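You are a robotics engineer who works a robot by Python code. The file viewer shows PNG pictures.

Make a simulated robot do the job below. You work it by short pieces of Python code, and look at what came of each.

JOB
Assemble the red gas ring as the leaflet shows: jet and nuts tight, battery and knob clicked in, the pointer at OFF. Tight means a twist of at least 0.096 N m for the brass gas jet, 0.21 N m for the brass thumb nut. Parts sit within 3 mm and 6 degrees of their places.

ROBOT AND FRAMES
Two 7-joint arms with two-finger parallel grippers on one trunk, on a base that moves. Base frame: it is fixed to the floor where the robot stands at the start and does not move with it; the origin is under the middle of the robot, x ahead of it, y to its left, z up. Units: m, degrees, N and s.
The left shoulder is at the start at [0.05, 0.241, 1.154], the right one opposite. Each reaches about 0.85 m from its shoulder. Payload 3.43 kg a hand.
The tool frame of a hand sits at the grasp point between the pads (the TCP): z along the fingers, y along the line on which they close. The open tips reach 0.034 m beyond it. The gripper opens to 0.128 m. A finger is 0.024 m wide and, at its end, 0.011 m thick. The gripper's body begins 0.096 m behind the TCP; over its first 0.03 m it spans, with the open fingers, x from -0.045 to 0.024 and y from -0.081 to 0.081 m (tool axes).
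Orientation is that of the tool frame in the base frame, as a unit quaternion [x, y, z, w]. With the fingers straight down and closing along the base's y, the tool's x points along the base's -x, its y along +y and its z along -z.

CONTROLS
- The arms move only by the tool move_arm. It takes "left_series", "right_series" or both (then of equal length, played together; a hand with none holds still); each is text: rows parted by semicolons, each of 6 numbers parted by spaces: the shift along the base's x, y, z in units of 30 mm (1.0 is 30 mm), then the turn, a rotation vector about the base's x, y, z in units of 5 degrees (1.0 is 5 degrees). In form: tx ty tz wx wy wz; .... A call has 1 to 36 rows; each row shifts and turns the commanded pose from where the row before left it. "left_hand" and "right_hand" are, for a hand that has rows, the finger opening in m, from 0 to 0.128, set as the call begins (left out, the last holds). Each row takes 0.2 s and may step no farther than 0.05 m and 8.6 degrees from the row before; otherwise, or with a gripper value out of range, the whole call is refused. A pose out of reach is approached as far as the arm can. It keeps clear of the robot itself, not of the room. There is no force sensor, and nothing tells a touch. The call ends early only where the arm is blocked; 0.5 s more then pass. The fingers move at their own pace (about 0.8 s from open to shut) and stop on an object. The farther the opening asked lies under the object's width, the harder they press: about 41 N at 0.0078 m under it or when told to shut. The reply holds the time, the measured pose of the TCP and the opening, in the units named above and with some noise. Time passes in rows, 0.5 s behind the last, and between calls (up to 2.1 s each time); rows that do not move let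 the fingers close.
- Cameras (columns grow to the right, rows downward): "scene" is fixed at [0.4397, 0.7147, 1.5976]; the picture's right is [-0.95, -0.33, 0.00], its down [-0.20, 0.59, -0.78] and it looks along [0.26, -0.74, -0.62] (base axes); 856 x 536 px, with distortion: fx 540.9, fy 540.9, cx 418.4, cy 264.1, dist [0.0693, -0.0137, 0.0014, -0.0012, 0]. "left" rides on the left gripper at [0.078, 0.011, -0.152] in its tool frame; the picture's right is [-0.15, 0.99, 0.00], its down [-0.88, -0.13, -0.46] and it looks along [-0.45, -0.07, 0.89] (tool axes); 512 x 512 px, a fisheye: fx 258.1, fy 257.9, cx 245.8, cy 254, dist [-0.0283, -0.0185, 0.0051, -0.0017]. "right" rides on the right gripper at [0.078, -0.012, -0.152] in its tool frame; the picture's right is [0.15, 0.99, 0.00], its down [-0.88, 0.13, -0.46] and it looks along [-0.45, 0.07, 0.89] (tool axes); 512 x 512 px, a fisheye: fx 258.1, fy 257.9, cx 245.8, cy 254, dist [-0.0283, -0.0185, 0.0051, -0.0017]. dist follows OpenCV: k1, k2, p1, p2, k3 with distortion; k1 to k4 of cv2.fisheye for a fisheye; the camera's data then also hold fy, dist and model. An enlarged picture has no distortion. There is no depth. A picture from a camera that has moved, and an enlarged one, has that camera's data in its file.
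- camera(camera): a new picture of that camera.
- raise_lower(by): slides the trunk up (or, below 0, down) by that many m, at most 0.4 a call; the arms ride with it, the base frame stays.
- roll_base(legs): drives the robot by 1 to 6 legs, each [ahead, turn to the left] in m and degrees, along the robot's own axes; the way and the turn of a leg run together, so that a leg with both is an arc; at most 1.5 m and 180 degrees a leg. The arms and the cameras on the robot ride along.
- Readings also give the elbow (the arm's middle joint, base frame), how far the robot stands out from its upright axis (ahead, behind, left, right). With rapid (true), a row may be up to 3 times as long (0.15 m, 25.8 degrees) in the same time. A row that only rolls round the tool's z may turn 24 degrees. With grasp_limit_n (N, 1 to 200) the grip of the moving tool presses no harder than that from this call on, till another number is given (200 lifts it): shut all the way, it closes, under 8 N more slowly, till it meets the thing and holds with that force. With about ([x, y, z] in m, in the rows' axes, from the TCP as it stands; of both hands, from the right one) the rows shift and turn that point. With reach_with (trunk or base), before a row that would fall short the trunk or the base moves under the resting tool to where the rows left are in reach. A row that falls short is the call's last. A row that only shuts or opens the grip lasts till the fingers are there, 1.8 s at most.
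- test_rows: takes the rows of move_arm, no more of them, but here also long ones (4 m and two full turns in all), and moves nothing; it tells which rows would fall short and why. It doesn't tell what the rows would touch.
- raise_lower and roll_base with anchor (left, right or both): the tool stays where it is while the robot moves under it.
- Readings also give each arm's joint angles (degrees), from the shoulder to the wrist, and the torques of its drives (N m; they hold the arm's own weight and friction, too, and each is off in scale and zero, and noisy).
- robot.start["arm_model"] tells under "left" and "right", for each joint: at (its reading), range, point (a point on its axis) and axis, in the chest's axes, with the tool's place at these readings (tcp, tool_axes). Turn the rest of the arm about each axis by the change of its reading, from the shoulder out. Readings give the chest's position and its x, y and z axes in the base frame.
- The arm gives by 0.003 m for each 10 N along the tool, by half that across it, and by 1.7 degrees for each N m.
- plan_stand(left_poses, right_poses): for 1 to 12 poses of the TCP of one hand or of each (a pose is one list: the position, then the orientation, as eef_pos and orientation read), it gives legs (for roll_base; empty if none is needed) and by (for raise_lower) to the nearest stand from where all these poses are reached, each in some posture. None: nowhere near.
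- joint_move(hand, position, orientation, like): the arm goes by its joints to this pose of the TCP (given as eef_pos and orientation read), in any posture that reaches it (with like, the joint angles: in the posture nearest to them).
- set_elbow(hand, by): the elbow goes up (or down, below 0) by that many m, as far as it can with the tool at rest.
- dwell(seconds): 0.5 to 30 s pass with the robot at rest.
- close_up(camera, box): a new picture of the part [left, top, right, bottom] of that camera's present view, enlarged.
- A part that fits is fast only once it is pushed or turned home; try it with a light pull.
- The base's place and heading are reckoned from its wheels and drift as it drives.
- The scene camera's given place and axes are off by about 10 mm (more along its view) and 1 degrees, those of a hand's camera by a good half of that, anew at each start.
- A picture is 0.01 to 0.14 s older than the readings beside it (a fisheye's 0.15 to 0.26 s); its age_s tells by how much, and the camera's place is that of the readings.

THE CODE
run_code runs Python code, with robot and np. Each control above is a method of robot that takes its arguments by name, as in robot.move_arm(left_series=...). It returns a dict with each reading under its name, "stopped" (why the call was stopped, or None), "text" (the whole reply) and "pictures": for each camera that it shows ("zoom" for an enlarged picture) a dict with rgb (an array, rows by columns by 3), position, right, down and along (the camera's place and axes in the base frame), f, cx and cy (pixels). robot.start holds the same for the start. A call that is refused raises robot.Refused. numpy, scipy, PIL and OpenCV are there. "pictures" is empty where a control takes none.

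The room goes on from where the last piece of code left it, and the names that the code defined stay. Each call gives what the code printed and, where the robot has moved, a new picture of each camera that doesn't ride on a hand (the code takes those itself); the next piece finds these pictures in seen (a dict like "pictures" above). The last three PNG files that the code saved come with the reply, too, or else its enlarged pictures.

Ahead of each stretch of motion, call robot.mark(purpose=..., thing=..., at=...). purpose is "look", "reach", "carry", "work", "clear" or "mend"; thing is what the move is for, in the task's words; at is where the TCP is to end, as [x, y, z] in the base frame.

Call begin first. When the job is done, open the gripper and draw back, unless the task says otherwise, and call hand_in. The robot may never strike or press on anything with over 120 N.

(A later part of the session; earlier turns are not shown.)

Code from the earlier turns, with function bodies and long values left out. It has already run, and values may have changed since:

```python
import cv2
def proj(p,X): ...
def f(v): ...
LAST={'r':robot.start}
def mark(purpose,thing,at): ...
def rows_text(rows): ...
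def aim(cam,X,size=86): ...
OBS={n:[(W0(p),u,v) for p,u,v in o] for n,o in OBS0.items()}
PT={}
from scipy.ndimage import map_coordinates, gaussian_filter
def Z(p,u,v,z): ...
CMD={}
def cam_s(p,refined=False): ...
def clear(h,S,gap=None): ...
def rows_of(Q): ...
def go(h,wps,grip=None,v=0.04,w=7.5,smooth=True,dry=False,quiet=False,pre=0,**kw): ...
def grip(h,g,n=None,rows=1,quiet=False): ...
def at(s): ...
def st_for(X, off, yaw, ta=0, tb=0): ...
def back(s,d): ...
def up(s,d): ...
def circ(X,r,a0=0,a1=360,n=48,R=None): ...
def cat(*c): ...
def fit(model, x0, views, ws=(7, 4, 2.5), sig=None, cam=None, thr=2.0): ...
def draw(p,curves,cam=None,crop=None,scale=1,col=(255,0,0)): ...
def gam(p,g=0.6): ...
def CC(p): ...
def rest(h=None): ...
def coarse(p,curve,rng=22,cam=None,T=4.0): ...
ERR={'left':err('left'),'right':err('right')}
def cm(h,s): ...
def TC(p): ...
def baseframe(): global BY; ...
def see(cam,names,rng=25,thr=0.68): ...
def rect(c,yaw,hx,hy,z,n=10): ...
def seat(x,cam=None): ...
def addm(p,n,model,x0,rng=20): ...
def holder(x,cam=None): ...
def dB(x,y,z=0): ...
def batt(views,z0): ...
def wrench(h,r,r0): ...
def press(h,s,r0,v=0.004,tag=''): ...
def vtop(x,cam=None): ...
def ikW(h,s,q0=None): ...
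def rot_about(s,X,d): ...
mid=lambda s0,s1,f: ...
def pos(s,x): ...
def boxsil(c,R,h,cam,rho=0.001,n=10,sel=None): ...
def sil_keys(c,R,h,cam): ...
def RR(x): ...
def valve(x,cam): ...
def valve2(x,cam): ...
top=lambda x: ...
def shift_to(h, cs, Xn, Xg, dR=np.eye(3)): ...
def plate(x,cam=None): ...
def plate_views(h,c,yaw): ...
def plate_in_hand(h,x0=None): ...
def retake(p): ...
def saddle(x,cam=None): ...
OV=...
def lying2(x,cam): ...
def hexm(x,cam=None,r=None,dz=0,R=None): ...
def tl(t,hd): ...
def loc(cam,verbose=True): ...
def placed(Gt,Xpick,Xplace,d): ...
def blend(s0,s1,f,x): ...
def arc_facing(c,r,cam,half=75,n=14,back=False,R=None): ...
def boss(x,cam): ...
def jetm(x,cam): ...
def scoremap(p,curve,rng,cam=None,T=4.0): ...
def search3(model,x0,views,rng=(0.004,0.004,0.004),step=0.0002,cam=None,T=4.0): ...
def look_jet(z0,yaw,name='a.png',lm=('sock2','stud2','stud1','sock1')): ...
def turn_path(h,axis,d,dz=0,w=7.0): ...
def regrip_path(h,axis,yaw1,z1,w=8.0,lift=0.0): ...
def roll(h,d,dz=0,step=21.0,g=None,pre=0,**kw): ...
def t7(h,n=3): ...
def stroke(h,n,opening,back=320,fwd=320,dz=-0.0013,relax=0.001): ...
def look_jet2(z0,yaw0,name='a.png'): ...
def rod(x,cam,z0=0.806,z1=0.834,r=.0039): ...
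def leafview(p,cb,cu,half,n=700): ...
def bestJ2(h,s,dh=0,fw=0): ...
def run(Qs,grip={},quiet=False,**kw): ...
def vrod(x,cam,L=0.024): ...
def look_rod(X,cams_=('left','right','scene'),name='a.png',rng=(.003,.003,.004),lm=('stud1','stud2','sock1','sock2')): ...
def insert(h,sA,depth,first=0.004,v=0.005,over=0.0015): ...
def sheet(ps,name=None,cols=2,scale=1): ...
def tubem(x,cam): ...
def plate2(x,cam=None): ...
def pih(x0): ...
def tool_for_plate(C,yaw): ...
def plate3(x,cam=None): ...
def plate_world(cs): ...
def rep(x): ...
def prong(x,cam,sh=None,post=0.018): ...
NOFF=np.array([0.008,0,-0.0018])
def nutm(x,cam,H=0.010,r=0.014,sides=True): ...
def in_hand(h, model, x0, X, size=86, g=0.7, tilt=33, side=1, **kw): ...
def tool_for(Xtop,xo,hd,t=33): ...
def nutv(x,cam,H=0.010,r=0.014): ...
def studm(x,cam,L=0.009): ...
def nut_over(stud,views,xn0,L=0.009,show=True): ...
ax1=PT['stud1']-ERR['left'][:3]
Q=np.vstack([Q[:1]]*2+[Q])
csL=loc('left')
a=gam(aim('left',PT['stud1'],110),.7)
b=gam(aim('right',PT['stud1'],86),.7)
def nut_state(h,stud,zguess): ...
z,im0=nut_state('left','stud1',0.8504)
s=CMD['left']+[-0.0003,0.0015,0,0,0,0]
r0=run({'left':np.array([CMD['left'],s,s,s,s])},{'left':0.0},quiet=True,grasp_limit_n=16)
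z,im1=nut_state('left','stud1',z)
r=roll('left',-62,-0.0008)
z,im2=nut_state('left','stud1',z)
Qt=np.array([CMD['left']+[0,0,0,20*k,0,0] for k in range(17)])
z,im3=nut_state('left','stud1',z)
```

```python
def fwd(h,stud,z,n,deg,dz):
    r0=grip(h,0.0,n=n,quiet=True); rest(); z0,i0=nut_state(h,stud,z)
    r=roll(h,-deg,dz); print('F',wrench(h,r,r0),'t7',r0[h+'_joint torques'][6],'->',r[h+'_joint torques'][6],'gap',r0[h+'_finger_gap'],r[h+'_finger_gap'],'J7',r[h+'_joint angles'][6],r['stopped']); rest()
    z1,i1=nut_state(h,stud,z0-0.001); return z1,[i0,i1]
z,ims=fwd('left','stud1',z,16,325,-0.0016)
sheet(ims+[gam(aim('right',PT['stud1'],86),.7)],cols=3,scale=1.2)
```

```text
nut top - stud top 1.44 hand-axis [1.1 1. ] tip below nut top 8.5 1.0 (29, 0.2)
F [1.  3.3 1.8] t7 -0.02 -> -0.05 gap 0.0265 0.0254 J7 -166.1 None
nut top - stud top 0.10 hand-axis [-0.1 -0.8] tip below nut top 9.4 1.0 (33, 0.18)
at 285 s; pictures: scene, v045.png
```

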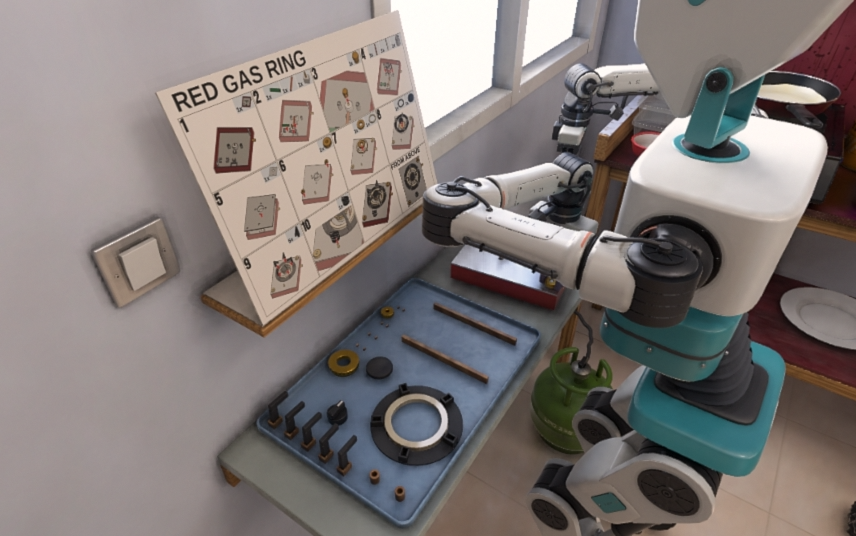

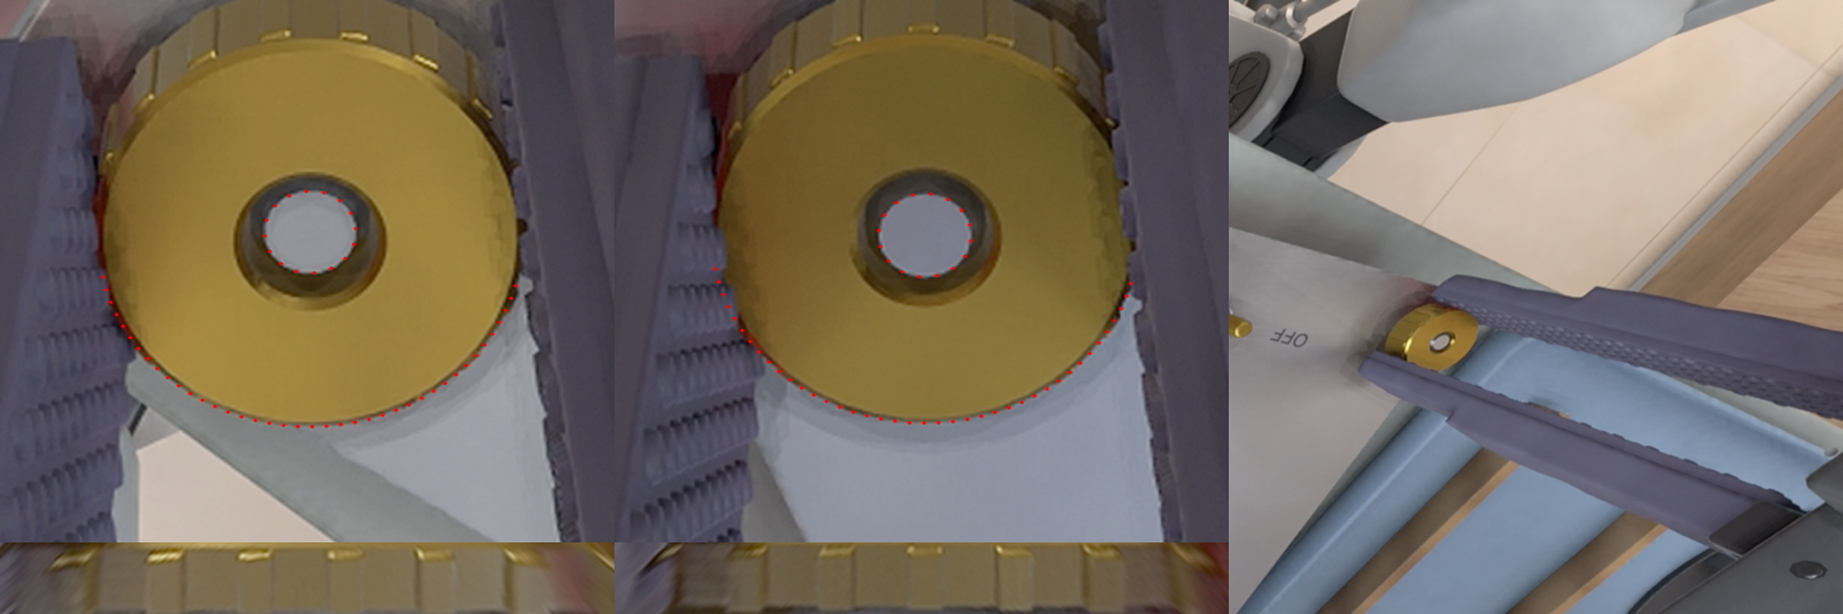

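```python
p=gam(aim('scene',PT['stud1'],90),.7)
X=np.r_[PT['stud1'][:2],z]
cv=cat(circ(np.r_[X[:2],0.8328],0.014,n=40),circ(X-[0,0,.01],0.014,n=40))
sheet([draw(p,cv,crop=160),draw(p,X[None]-[0,0,.012],crop=160)],cols=2,scale=1.5)
```

```text
at 285 s; pictures: v046.png
```

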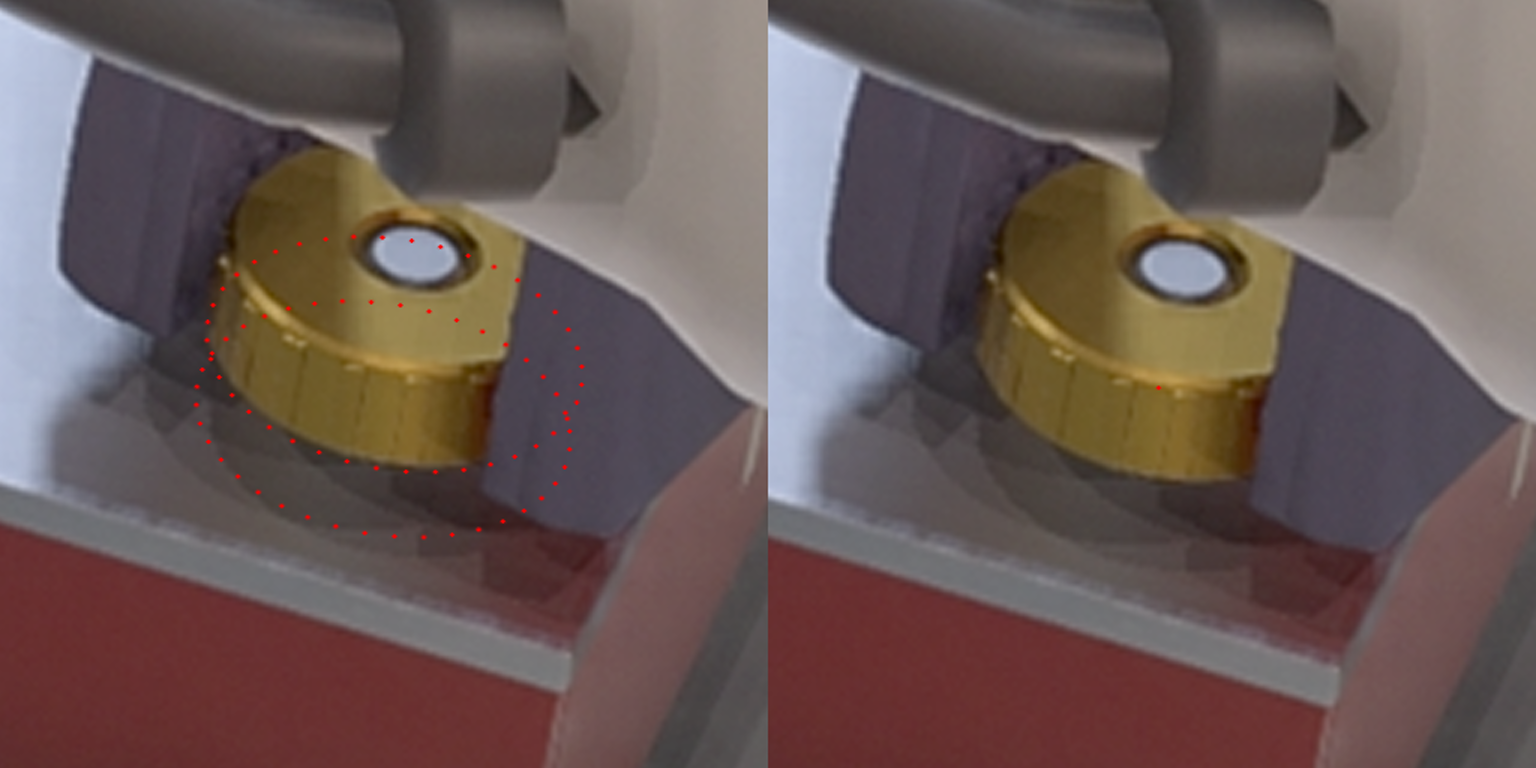

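```python
IM=[]
for k in range(2):
    roll('left',325,0.0003,g=0.038,pre=1)
    zp=z; z,ims=fwd('left','stud1',z,16,325,-0.0015); IM+=ims
    if zp-z<0.0006: break
sheet(IM,cols=2,scale=1)
```

```text
nut top - stud top -0.33 hand-axis [1.  0.8] tip below nut top 7.7 1.0 (32, 0.27)
F [ 2.4  4.1 -2.8] t7 0.01 -> -0.05 gap 0.0268 0.0254 J7 -166.3 None
nut top - stud top -0.63 hand-axis [ 0.2 -0.3] tip below nut top 8.3 1.0 (25, 0.2)
nut top - stud top -1.37 hand-axis [1.4 1.2] tip below nut top 8.3 1.0 (30, 0.17)
F [1.3 3.  2. ] t7 -0.01 -> -0.06 gap 0.0268 0.0252 J7 -166.3 None
nut top - stud top -1.89 hand-axis [ 0.2 -0.1] tip below nut top 9.7 1.0 (36, 0.26)
at 307 s; pictures: scene, v047.png
```

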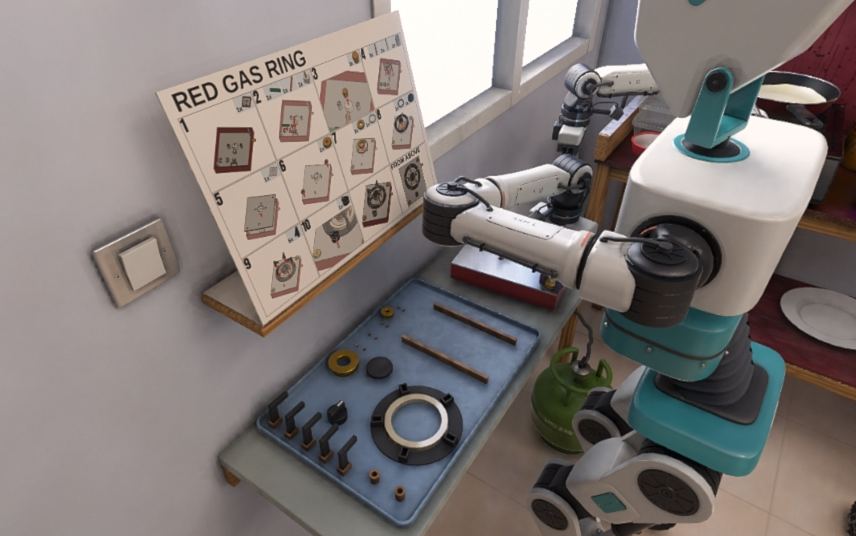

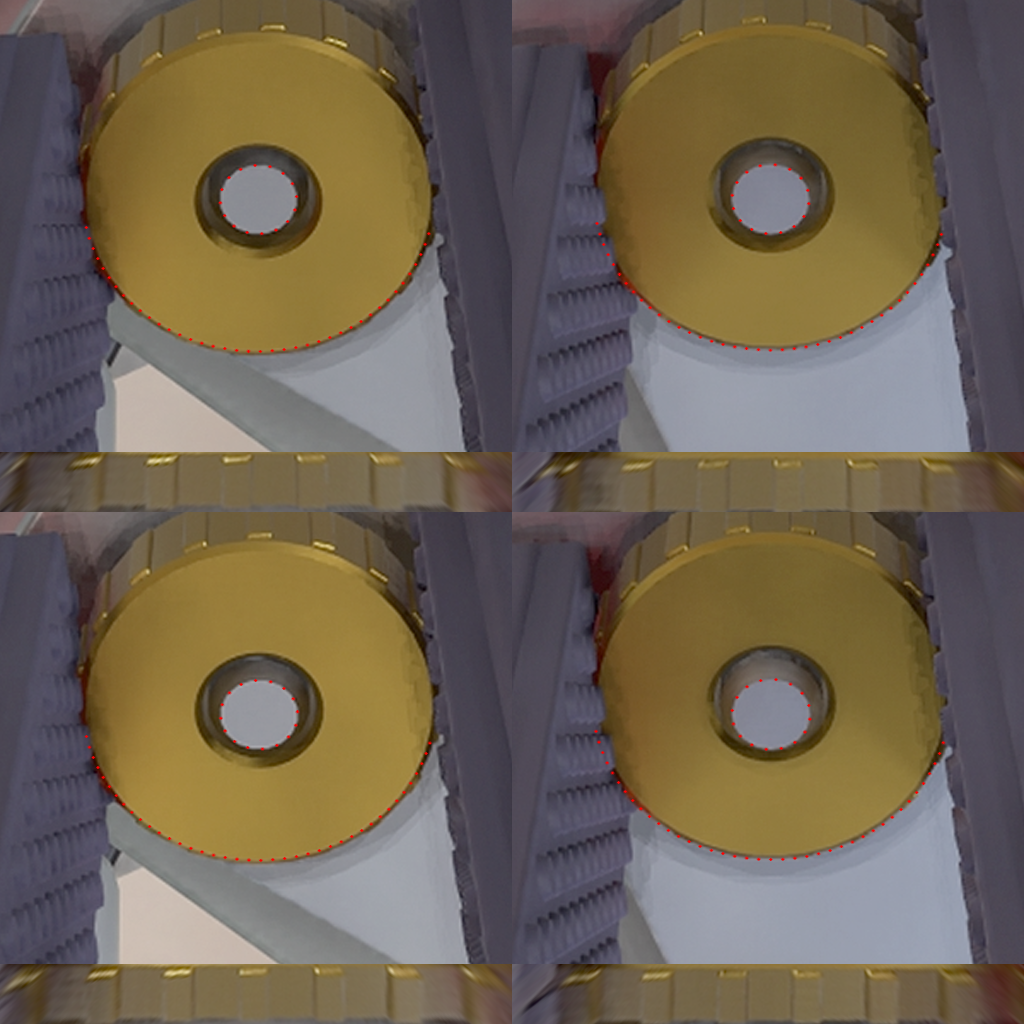

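```python
def nut_h(h,stud,zg):
    zs=[]
    for i in range(2):
        p=gam(aim(h,PT[stud],86),.7); c=CC(p)
        d,sc=coarse(p,circ(PT[stud],0.003,n=48),25); X=Z(p,*(proj(c,PT[stud])[0]+d),PT[stud][2])
        xs=fit(lambda y,c:circ(np.r_[y[:2],PT[stud][2]],0.003),X[:2],[p],ws=(2.5,2),sig=[.002]*2)
        m=lambda y,c:arc_facing(np.r_[xs,y[0]],0.0049,c,110,40)
        best=max(np.arange(zg-0.002,zg+0.002,0.0001),key=lambda z:scoremap(p,m([z],c),1,None,4.0)[1,1])
        zs.append(fit(m,[best],[p],ws=(2,1.5),sig=[.002])[0])
    print('by hole',np.round((np.array(zs)-PT[stud][2])*1000,2)); return np.mean(zs)
z=nut_h('left','stud1',z)
IM=[]
for k in range(2):
    roll('left',325,0.0003,g=0.038,pre=1)
    zp=z; z,ims=fwd('left','stud1',z,16,325,-0.0013); IM+=ims; z=nut_h('left','stud1',z)
    if zp-z<0.0007: break
sheet(IM,cols=2,scale=1)
p=gam(aim('scene',PT['stud1'],90),.7); X=np.r_[PT['stud1'][:2],z]
cv=cat(circ(np.r_[X[:2],0.8328],0.014,n=40),circ(X-[0,0,.01],0.014,n=40))
sheet([draw(p,cv,crop=160),draw(p,X[None]-[0,0,.012],crop=160)],cols=2,scale=1.2)
```

```text
by hole [-2.1 -2.1]
nut top - stud top -2.67 hand-axis [0.8 0.6] tip below nut top 9.1 1.0 (29, 0.28)
F [ 2.  -0.   1.7] t7 -0.04 -> -0.07 gap 0.027 0.0265 J7 -166.0 None
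nut top - stud top -2.06 hand-axis [0.4 1.5] tip below nut top 10.4 0.99 (31, 0.19)
by hole [-2.45 -2.45]
at 317 s; pictures: scene, v048.png, v049.png
```

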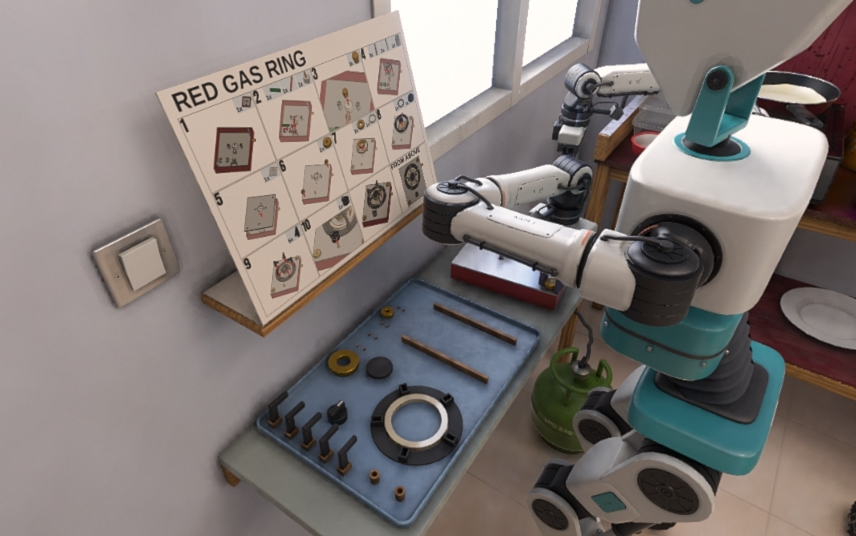

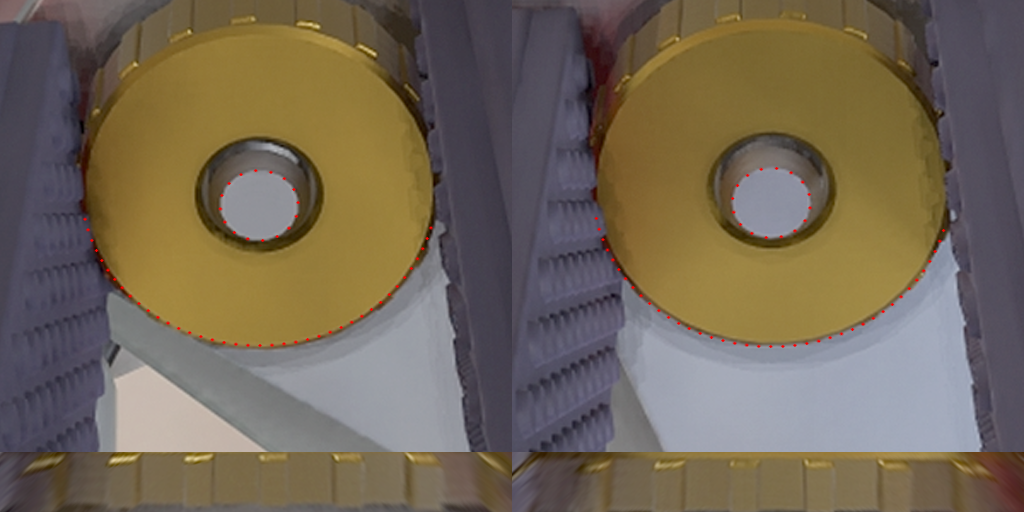

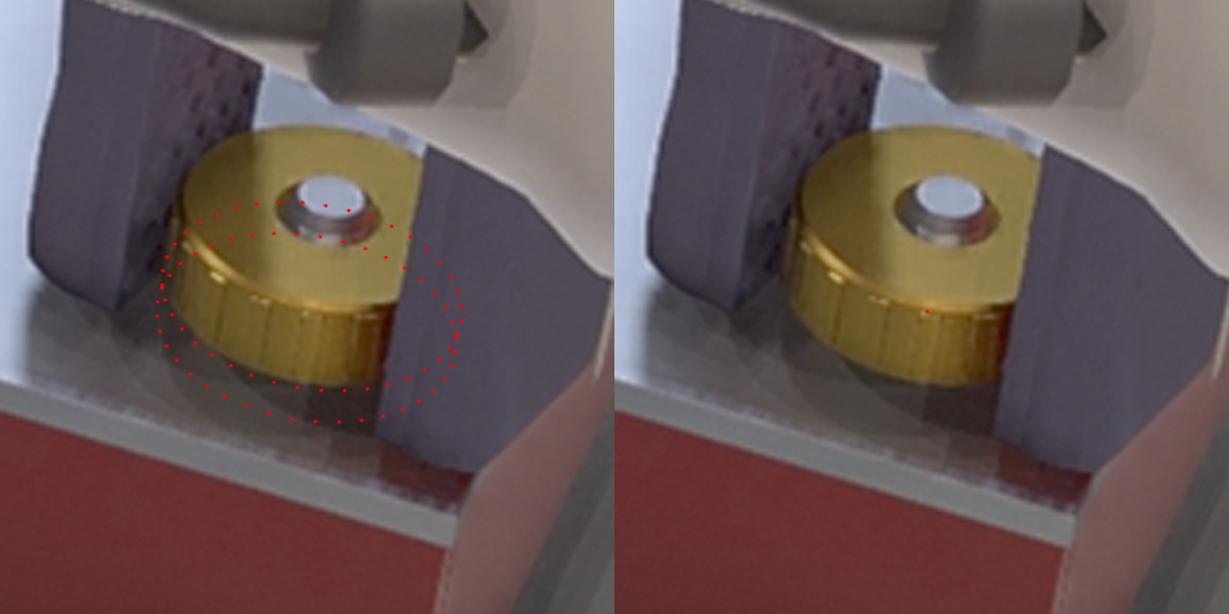

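```python
def phase(h,stud,z):
    p=gam(aim(h,PT[stud],86),.6); c=CC(p)
    d,sc=coarse(p,circ(PT[stud],0.003,n=48),25); X=Z(p,*(proj(c,PT[stud])[0]+d),PT[stud][2])
    xs=fit(lambda y,c:circ(np.r_[y[:2],PT[stud][2]],0.003),X[:2],[p],ws=(2.5,2),sig=[.002]*2)
    a0=np.degrees(np.arctan2(*(c['position'][:2]-xs)[::-1])); th=a0+np.arange(-40,40,0.25); zz=z-np.linspace(0.0,0.002,12)
    g=p['rgb'].astype(np.float32)[...,:2].mean(-1); t=np.radians(th)
    pr=np.max([map_coordinates(g,proj(c,np.stack([xs[0]+.0141*np.cos(t),xs[1]+.0141*np.sin(t),0*t+k],1))[:,::-1].T,order=1) for k in zz[3:]],0)
    f=(np.exp(2j*np.pi*th/20)*(pr-pr.mean())).mean(); print('rib phase %.1f (amp %.1f)'%(np.degrees(np.angle(f))/18%20,abs(f))); return p
phase('left','stud1',z)
roll('left',90,0.001,g=0.036,pre=1); rest(); phase('left','stud1',z)
b0=gam(aim('right',PT['stud1'],86),.7)
r0=grip('left',0.0,n=23,quiet=True); r=roll('left',-48,0,step=10); print('t7',r0['left_joint torques'][6],r['left_joint torques'][6],'gap',r0['left_finger_gap'],r['left_finger_gap']); rest(); phase('left','stud1',z); nut_h('left','stud1',z)
o=see('right',['vs2','tube2'],thr=0.5); loc('right'); OV.clear()
```

```text
rib phase 7.9 (amp 8.0)
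rib phase 8.4 (amp 15.8)
t7 -0.02 -0.05 gap 0.0257 0.0265
rib phase 2.5 (amp 10.6)
by hole [-2.35 -2.35]
0.73 [1 0] vs2 200.3 285.0 r 3.31 (36, 0.12)
0.99 [-1  0] tube2 213.7 230.0 r 21.92 (37, 0.13)
right true-rd [ 0.1  0.1 -0.3] true-cmd [ 1.43 -1.15  0.47  0.03 -0.03  0.15] {'tube2': 1.3, 'vs2': 1.6}
at 324 s; pictures: scene, 1472_zoom.png, 1475_zoom.png, 1477_zoom.png
```

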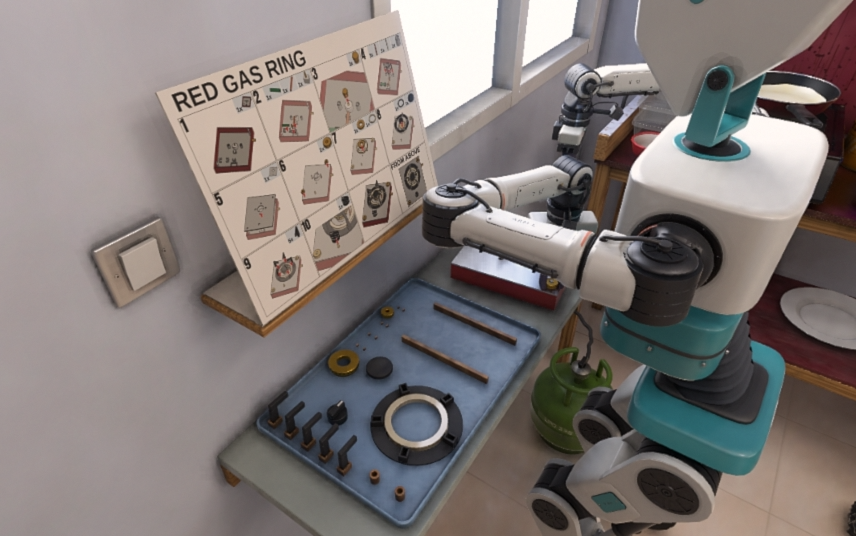

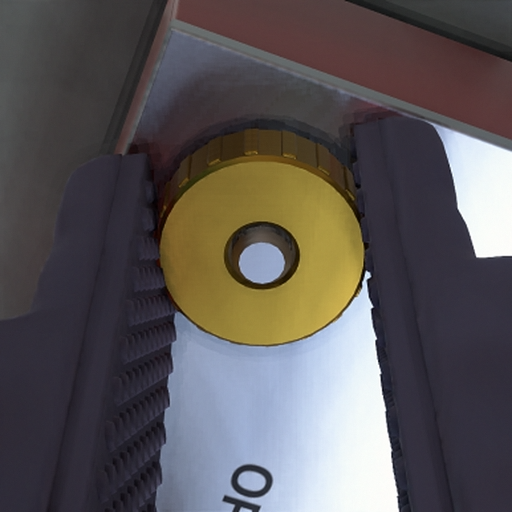

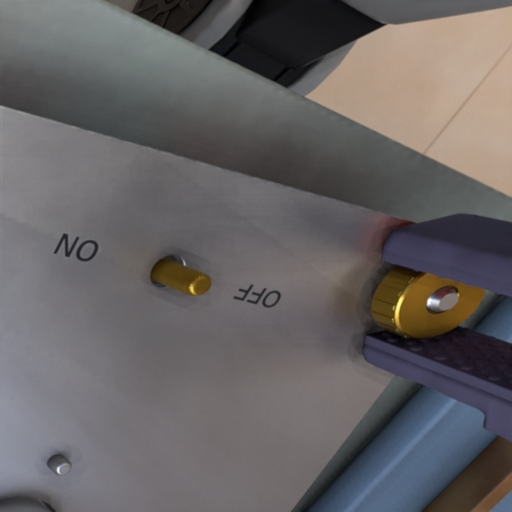

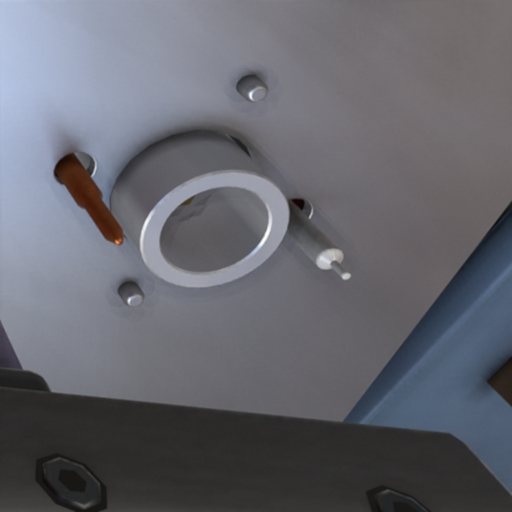

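```python
b1=gam(aim('right',PT['stud1'],86),.7); ims=[]
for p in(b0,b1):
    c=CC(p); m0=lambda y,c:circ(np.r_[y[:2],PT['stud1'][2]],0.003)
    d,sc=coarse(p,circ(PT['stud1'],0.003,n=48),10); X=Z(p,*(proj(c,PT['stud1'])[0]+d),PT['stud1'][2])
    xs=fit(m0,X[:2],[p],ws=(2,1.5),sig=[.002]*2)
    m=lambda y,c:cat(arc_facing(np.r_[xs,y[0]],0.0049,c,80,30))
    y=fit(m,[z],[p],ws=(2,1.5),sig=[.002]); 
    m2=lambda y,c:cat(arc_facing(np.r_[xs,y[0]-0.0096],0.0136,c,35,30))
    y2=fit(m2,[z],[p],ws=(3,2),sig=[.002]); print(np.round(xs*1000,2),round((y[0]-PT['stud1'][2])*1000,2),round((y2[0]-PT['stud1'][2])*1000,2))
    ims.append(draw(p,cat(m0(xs,c),m(y,c),m2(y2,c)),crop=130))
sheet(ims,cols=2,scale=1.5)
```

```text
[ 524.85 -110.93] -2.48 -2.45
[ 524.6  -111.74] -2.29 -2.21
at 324 s; pictures: v050.png
```

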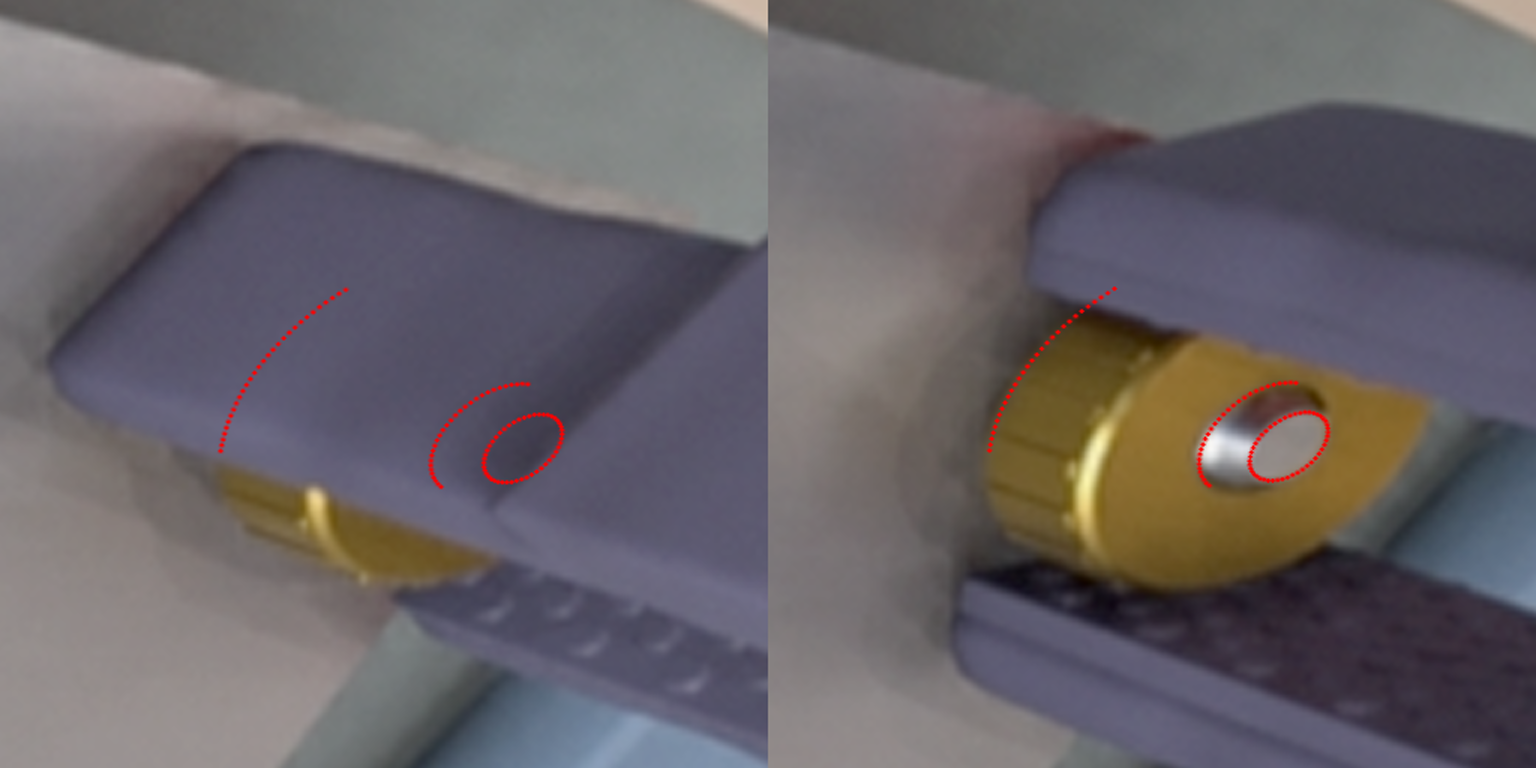

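```python
r=roll('left',-9,0,step=10); print('t7',r['left_joint torques'][6],'gap',r['left_finger_gap']); rest(); p=phase('left','stud1',z); sheet([p],cols=1)
```

```text
t7 -0.19 gap 0.0253
rib phase 2.1 (amp 8.9)
at 325 s; pictures: scene, v051.png
```

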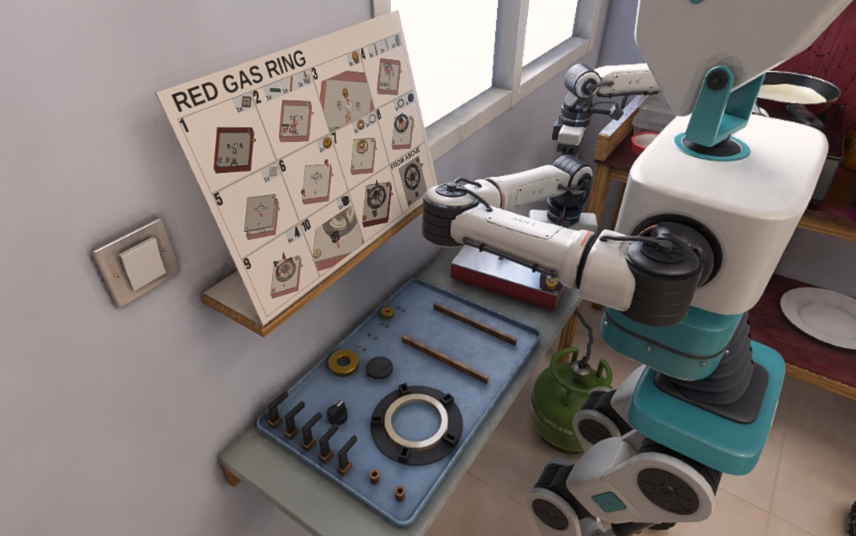

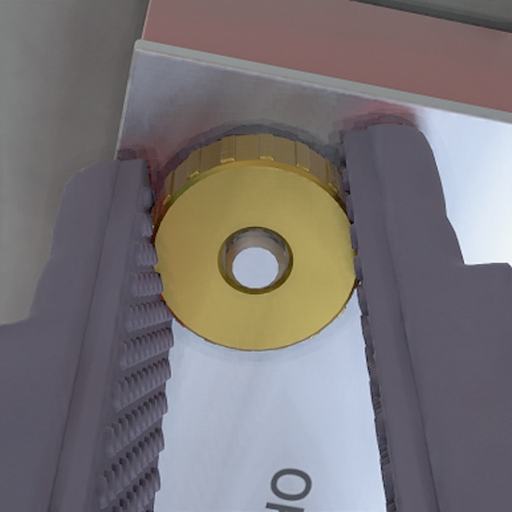

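```python
r=roll('left',-5,0,step=10); print('t7',r['left_joint torques'][6],'gap',r['left_finger_gap'],'t7 later',t7('left',2)); p=phase('left','stud1',z)
```

```text
t7 -0.39 gap 0.0254 t7 later -0.255
rib phase 1.6 (amp 6.4)
at 327 s; pictures: scene, 1492_zoom.png
```

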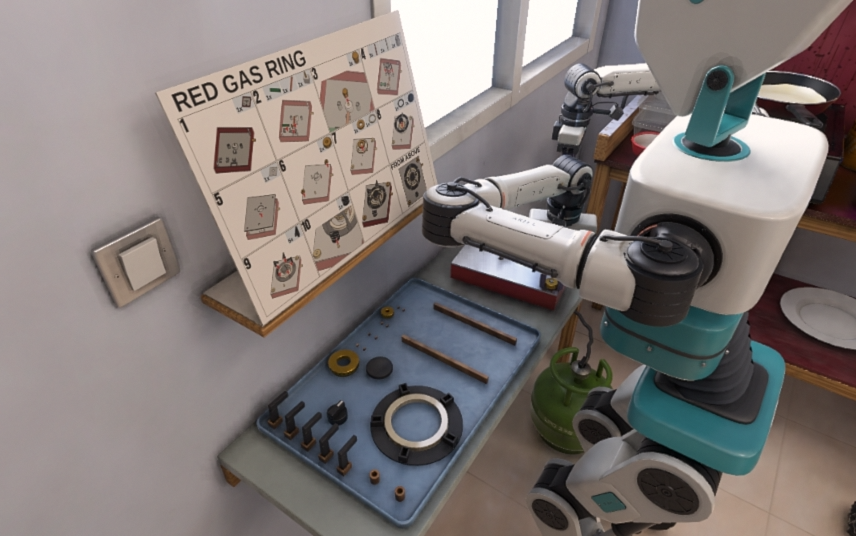

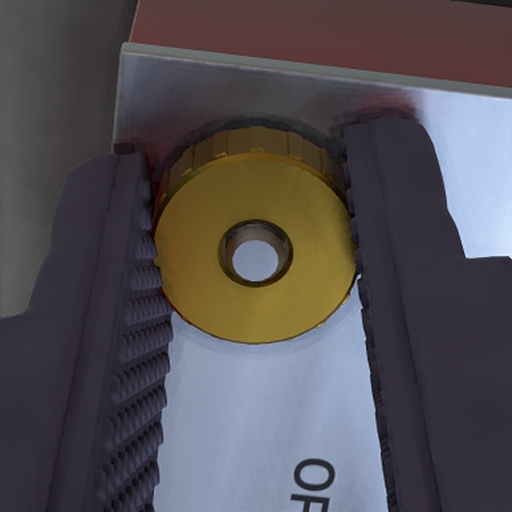

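```python
ERR['left'][:3]=[-0.0003,-0.0005,0.0016]
Gn1=st_for(PT['nut1']-[0,0,.005],NOFF,0,33,0); print(Gn1)
s0=CMD['left']; pre1=cm('left',back(Gn1,0.03))
wl=[(up(s0,0.022),0.015),np.r_[0.57,-0.06,0.872,-50,tl(9,-50)],np.r_[0.67,0.04,0.865,-20,tl(24,-20)],np.r_[0.755,0.108,0.845,-2,tl(33,-2)],(pre1,0.022)]
Q=go('left',wl,v=0.04,grip=0.037,pre=2,dry=True)
if min(clear('left',Q,0.037).values())>12:
    mark('reach','brass thumb nut',at(Gn1))
    go('left',wl,v=0.04,grip=0.037,pre=2); rest()
    o=see('left',['nut1','burner']); cs=loc('left'); OV.clear()
    sheet([gam(aim('left',PT['nut1'],150),.7),gam(aim('scene',PT['stud1'],90),.7)],cols=2)
```

```text
[ 0.8062  0.1185  0.7956  0.     33.      0.    ]
rows 18 clear {'wall': 32, 'shelf': 18, 'leaf1': 32, 'table': 33} every row is in reach
left t 331.1 stopped None 
 cmd [ 0.7901  0.119   0.8192  0.     33.      0.    ] 
 rd  [ 0.7899  0.1175  0.8201 -0.0392 32.9457 -0.2134] gap 0.0365 
 q [80.6, 47.6, -99.1, 115.0, -136.0, 69.9, -99.3] tq [12.66, -0.98, 6.22, 1.44, -0.52, -0.06, -0.03] elbow [0.5336 0.3915 1.1112] chest z 1.1512
0.93 [2 2] nut1 254.4 265.5 r 14.11 (35, 0.17)
0.97 [ 2 -1] burner 190.9 294.2 r 30.15 (40, 0.17)
left true-rd [ 0.3 -0.2 -0.2] true-cmd [ 0.23 -2.03  1.05  0.02  0.08 -0.19] {'nut1': 0.5, 'burner': 0.8}
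at 332 s; pictures: scene, v052.png
```

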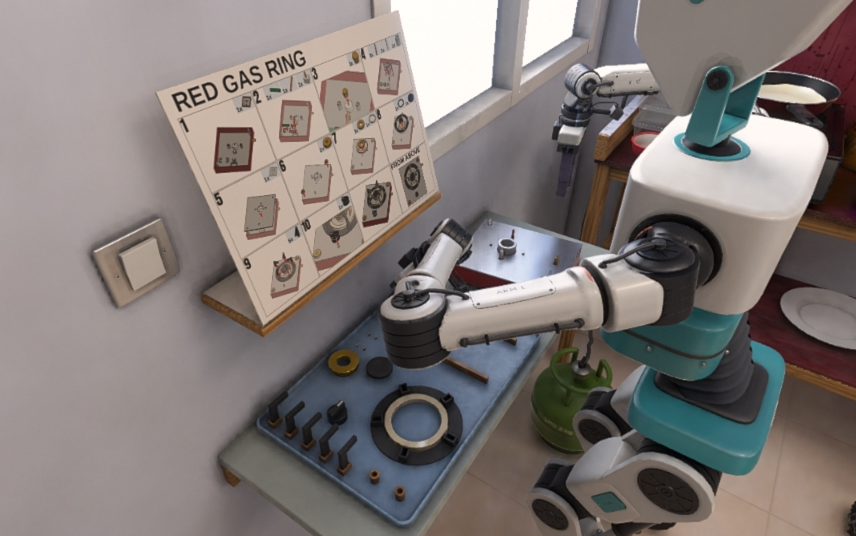

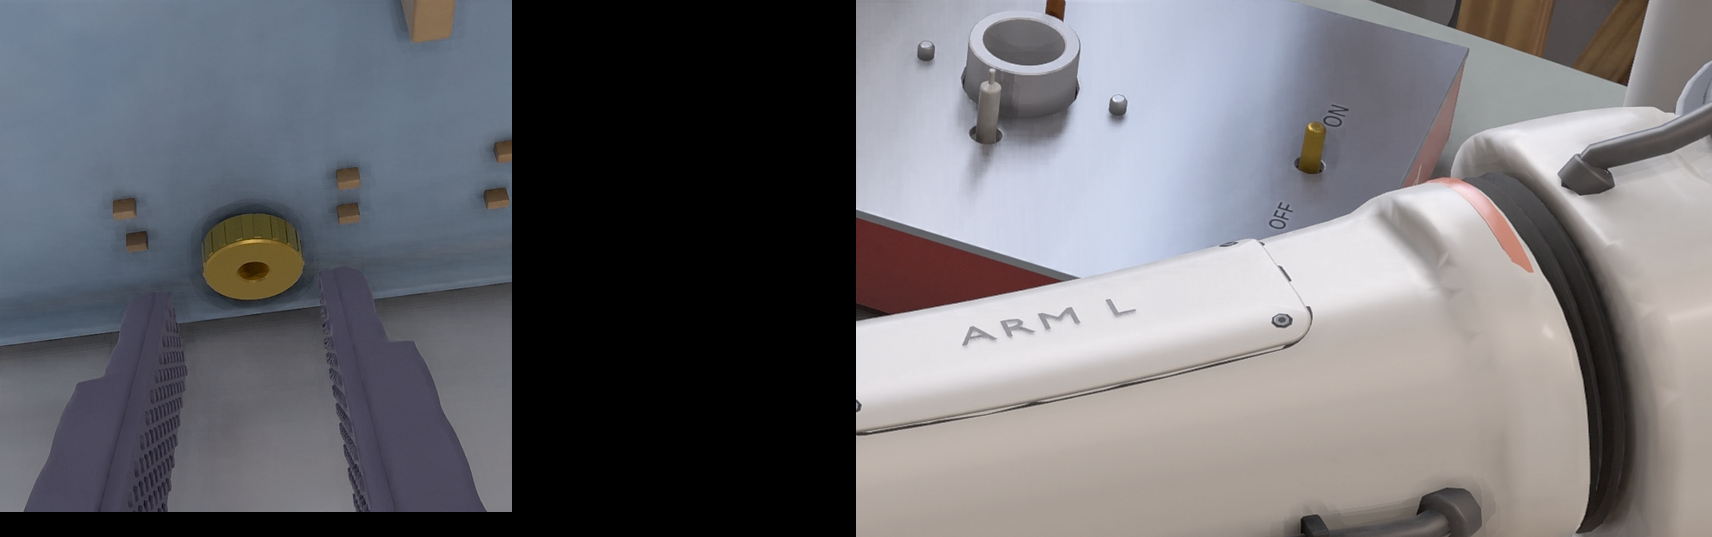

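```python
r0=LAST['r']; sg=cm('left',Gn1+[-0.0005,0,0,0,0,0])
r=go('left',[back(sg,0.01),(sg,0.005)],v=0.012); r=rest(); print(wrench('left',r,r0))
o=see('left',['nut1','burner']); cs=loc('left'); OV.clear(); d=(cs-Gn1)[:3]*1000; print('off',np.round(d,1))
if np.abs(d).max()<1.6:
    r0=grip('left',0.0,n=18); rest()
    xn,p,cam=in_hand('left',nutm,np.r_[PT['nut1']-cs[:3],0,0],PT['nut1'],ws=(8,4,2.5),sig=[.0003,.002,.0003,3,3]); print(xn*[1000,1000,1000,1,1],fit.info)
    sheet([draw(p,nutm(xn,cam(p)),cam=cam)],cols=1,scale=1.2)
```

```text
left t 333.1 stopped None 
 cmd [ 0.8054  0.1206  0.7946  0.     33.      0.    ] 
 rd  [ 0.8053  0.1211  0.795  -0.0392 32.9457 -0.2134] gap 0.0365 
 q [78.2, 46.1, -100.0, 109.9, -138.1, 66.1, -100.2] tq [12.62, -0.41, 6.23, 1.73, -0.49, -0.05, -0.04] elbow [0.5352 0.3819 1.098 ] chest z 1.1512
[-0.8  0.   1.6]
0.81 [6 2] nut1 264.5 264.0 r 14.09 (33, 0.26)
0.97 [ 3 -1] burner 191.1 290.3 r 30.09 (35, 0.18)
left true-rd [ 0.2 -0.8 -0.1] true-cmd [-0.08 -0.49  0.41  0.02  0.18 -0.22] {'nut1': 0.6, 'burner': 1.1}
off [-0.8  1.5 -0.6]
left t 334.9 stopped None 
 cmd [ 0.8054  0.1206  0.7946  0.     33.      0.    ] 
 rd  [ 0.805   0.1209  0.7951 -0.0392 32.9457 -0.2134] gap 0.0272 
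 q [78.1, 46.1, -100.0, 110.0, -138.0, 66.1, -100.2] tq [12.58, -0.04, 6.48, 1.71, -0.58, 0.02, 0.08] elbow [0.5352 0.3819 1.098 ] chest z 1.1512
[-8.8734  0.0232  4.7419  0.2173 -0.611 ] (63, 0.19)
at 335 s; pictures: scene, v053.png
```

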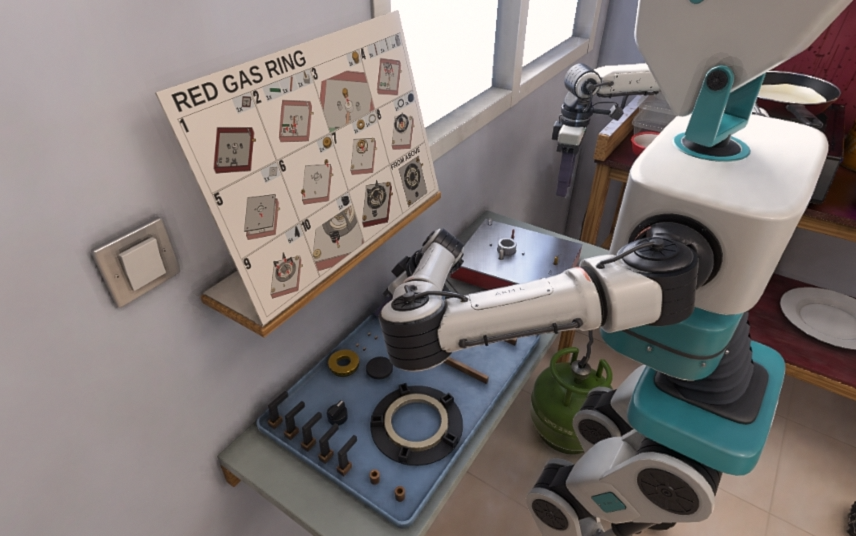

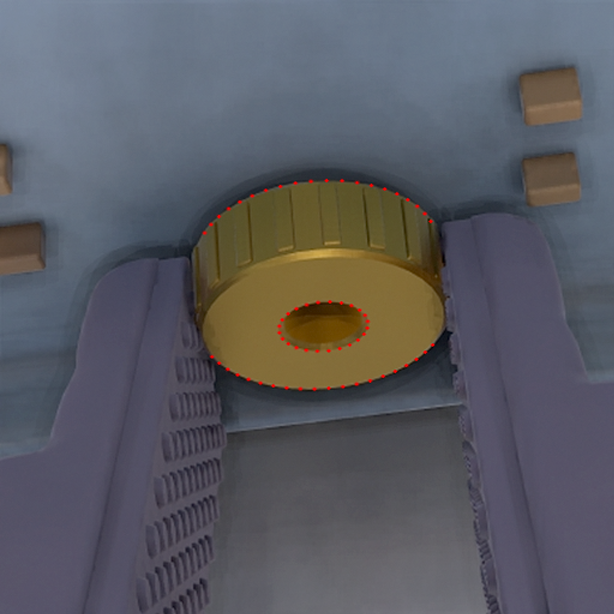

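```python
xn_=np.array([-0.0072,0,0.0034]); HD=-35
ERR['left'][:3]=[-0.0005,-0.0008,0.0015]
sN=tool_for(PT['stud2']+[0,0,0.0135+0.006],xn_,HD); print(sN)
s0=CMD['left']
wl=[(up(s0,0.008)+[-0.003,0,0,0,0,0],0.008),(np.r_[0.78,0.11,0.84,s0[3:]],0.022),np.r_[0.755,0.02,0.88,-10,tl(33,-10)],np.r_[0.752,-0.15,0.89,-28,tl(33,-28)],np.r_[0.757,-0.245,0.885,HD,tl(33,HD)],(cm('left',sN),0.012)]
Q=go('left',wl,v=0.035,dry=True); print(clear('left',Q[4:],0.028))
mark('carry','brass thumb nut',at(sN))
go('left',wl,v=0.035); rest()
o=see('left',['tube2'],thr=0.6); csL=loc('left')
o=see('right',['vs2','tube2'],thr=0.5); csR=loc('right'); OV.clear()
a=gam(aim('left',PT['stud2']+[0,0,.008],110),.7); b=gam(aim('right',PT['stud2']+[0,0,.008],86),.7)
sheet([a,b,gam(aim('scene',PT['stud2'],90),.7)],cols=2)
```

```text
[  0.7583  -0.261    0.8652 -35.      27.032  -18.928 ]
rows 18 clear {'wall': 16, 'shelf': 16, 'leaf1': 29, 'table': 9} every row is in reach
{'wall': 40, 'shelf': 19, 'leaf1': 29}
left t 339.5 stopped None 
 cmd [  0.7588  -0.2602   0.8637 -35.      27.032  -18.928 ] 
 rd  [  0.7583  -0.2615   0.8637 -34.9004  26.944  -19.086 ] gap 0.0272 
 q [85.0, -5.5, -95.2, 79.8, -122.4, 65.6, -119.7] tq [14.45, -1.04, 6.57, 0.73, -0.49, -0.27, -0.03] elbow [0.6067 0.1197 1.1236] chest z 1.1501
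0.93 [ 6 -3] tube2 264.8 299.8 r 21.49 (35, 0.3)
left true-rd [-0.1 -0.5  0.4] true-cmd [-0.31 -1.94  0.33 -0.08  0.05 -0.41] {'tube2': 0.3}
0.92 [1 0] vs2 200.3 285.7 r 3.23 (37, 0.29)
0.93 [ 0 -1] tube2 213.8 229.7 r 21.94 (36, 0.09)
right true-rd [-0.   0.  -0.3] true-cmd [ 1.45 -1.17  0.53  0.03 -0.05  0.14] {'tube2': 1.3, 'vs2': 1.7}
at 340 s; pictures: scene, v054.png
```

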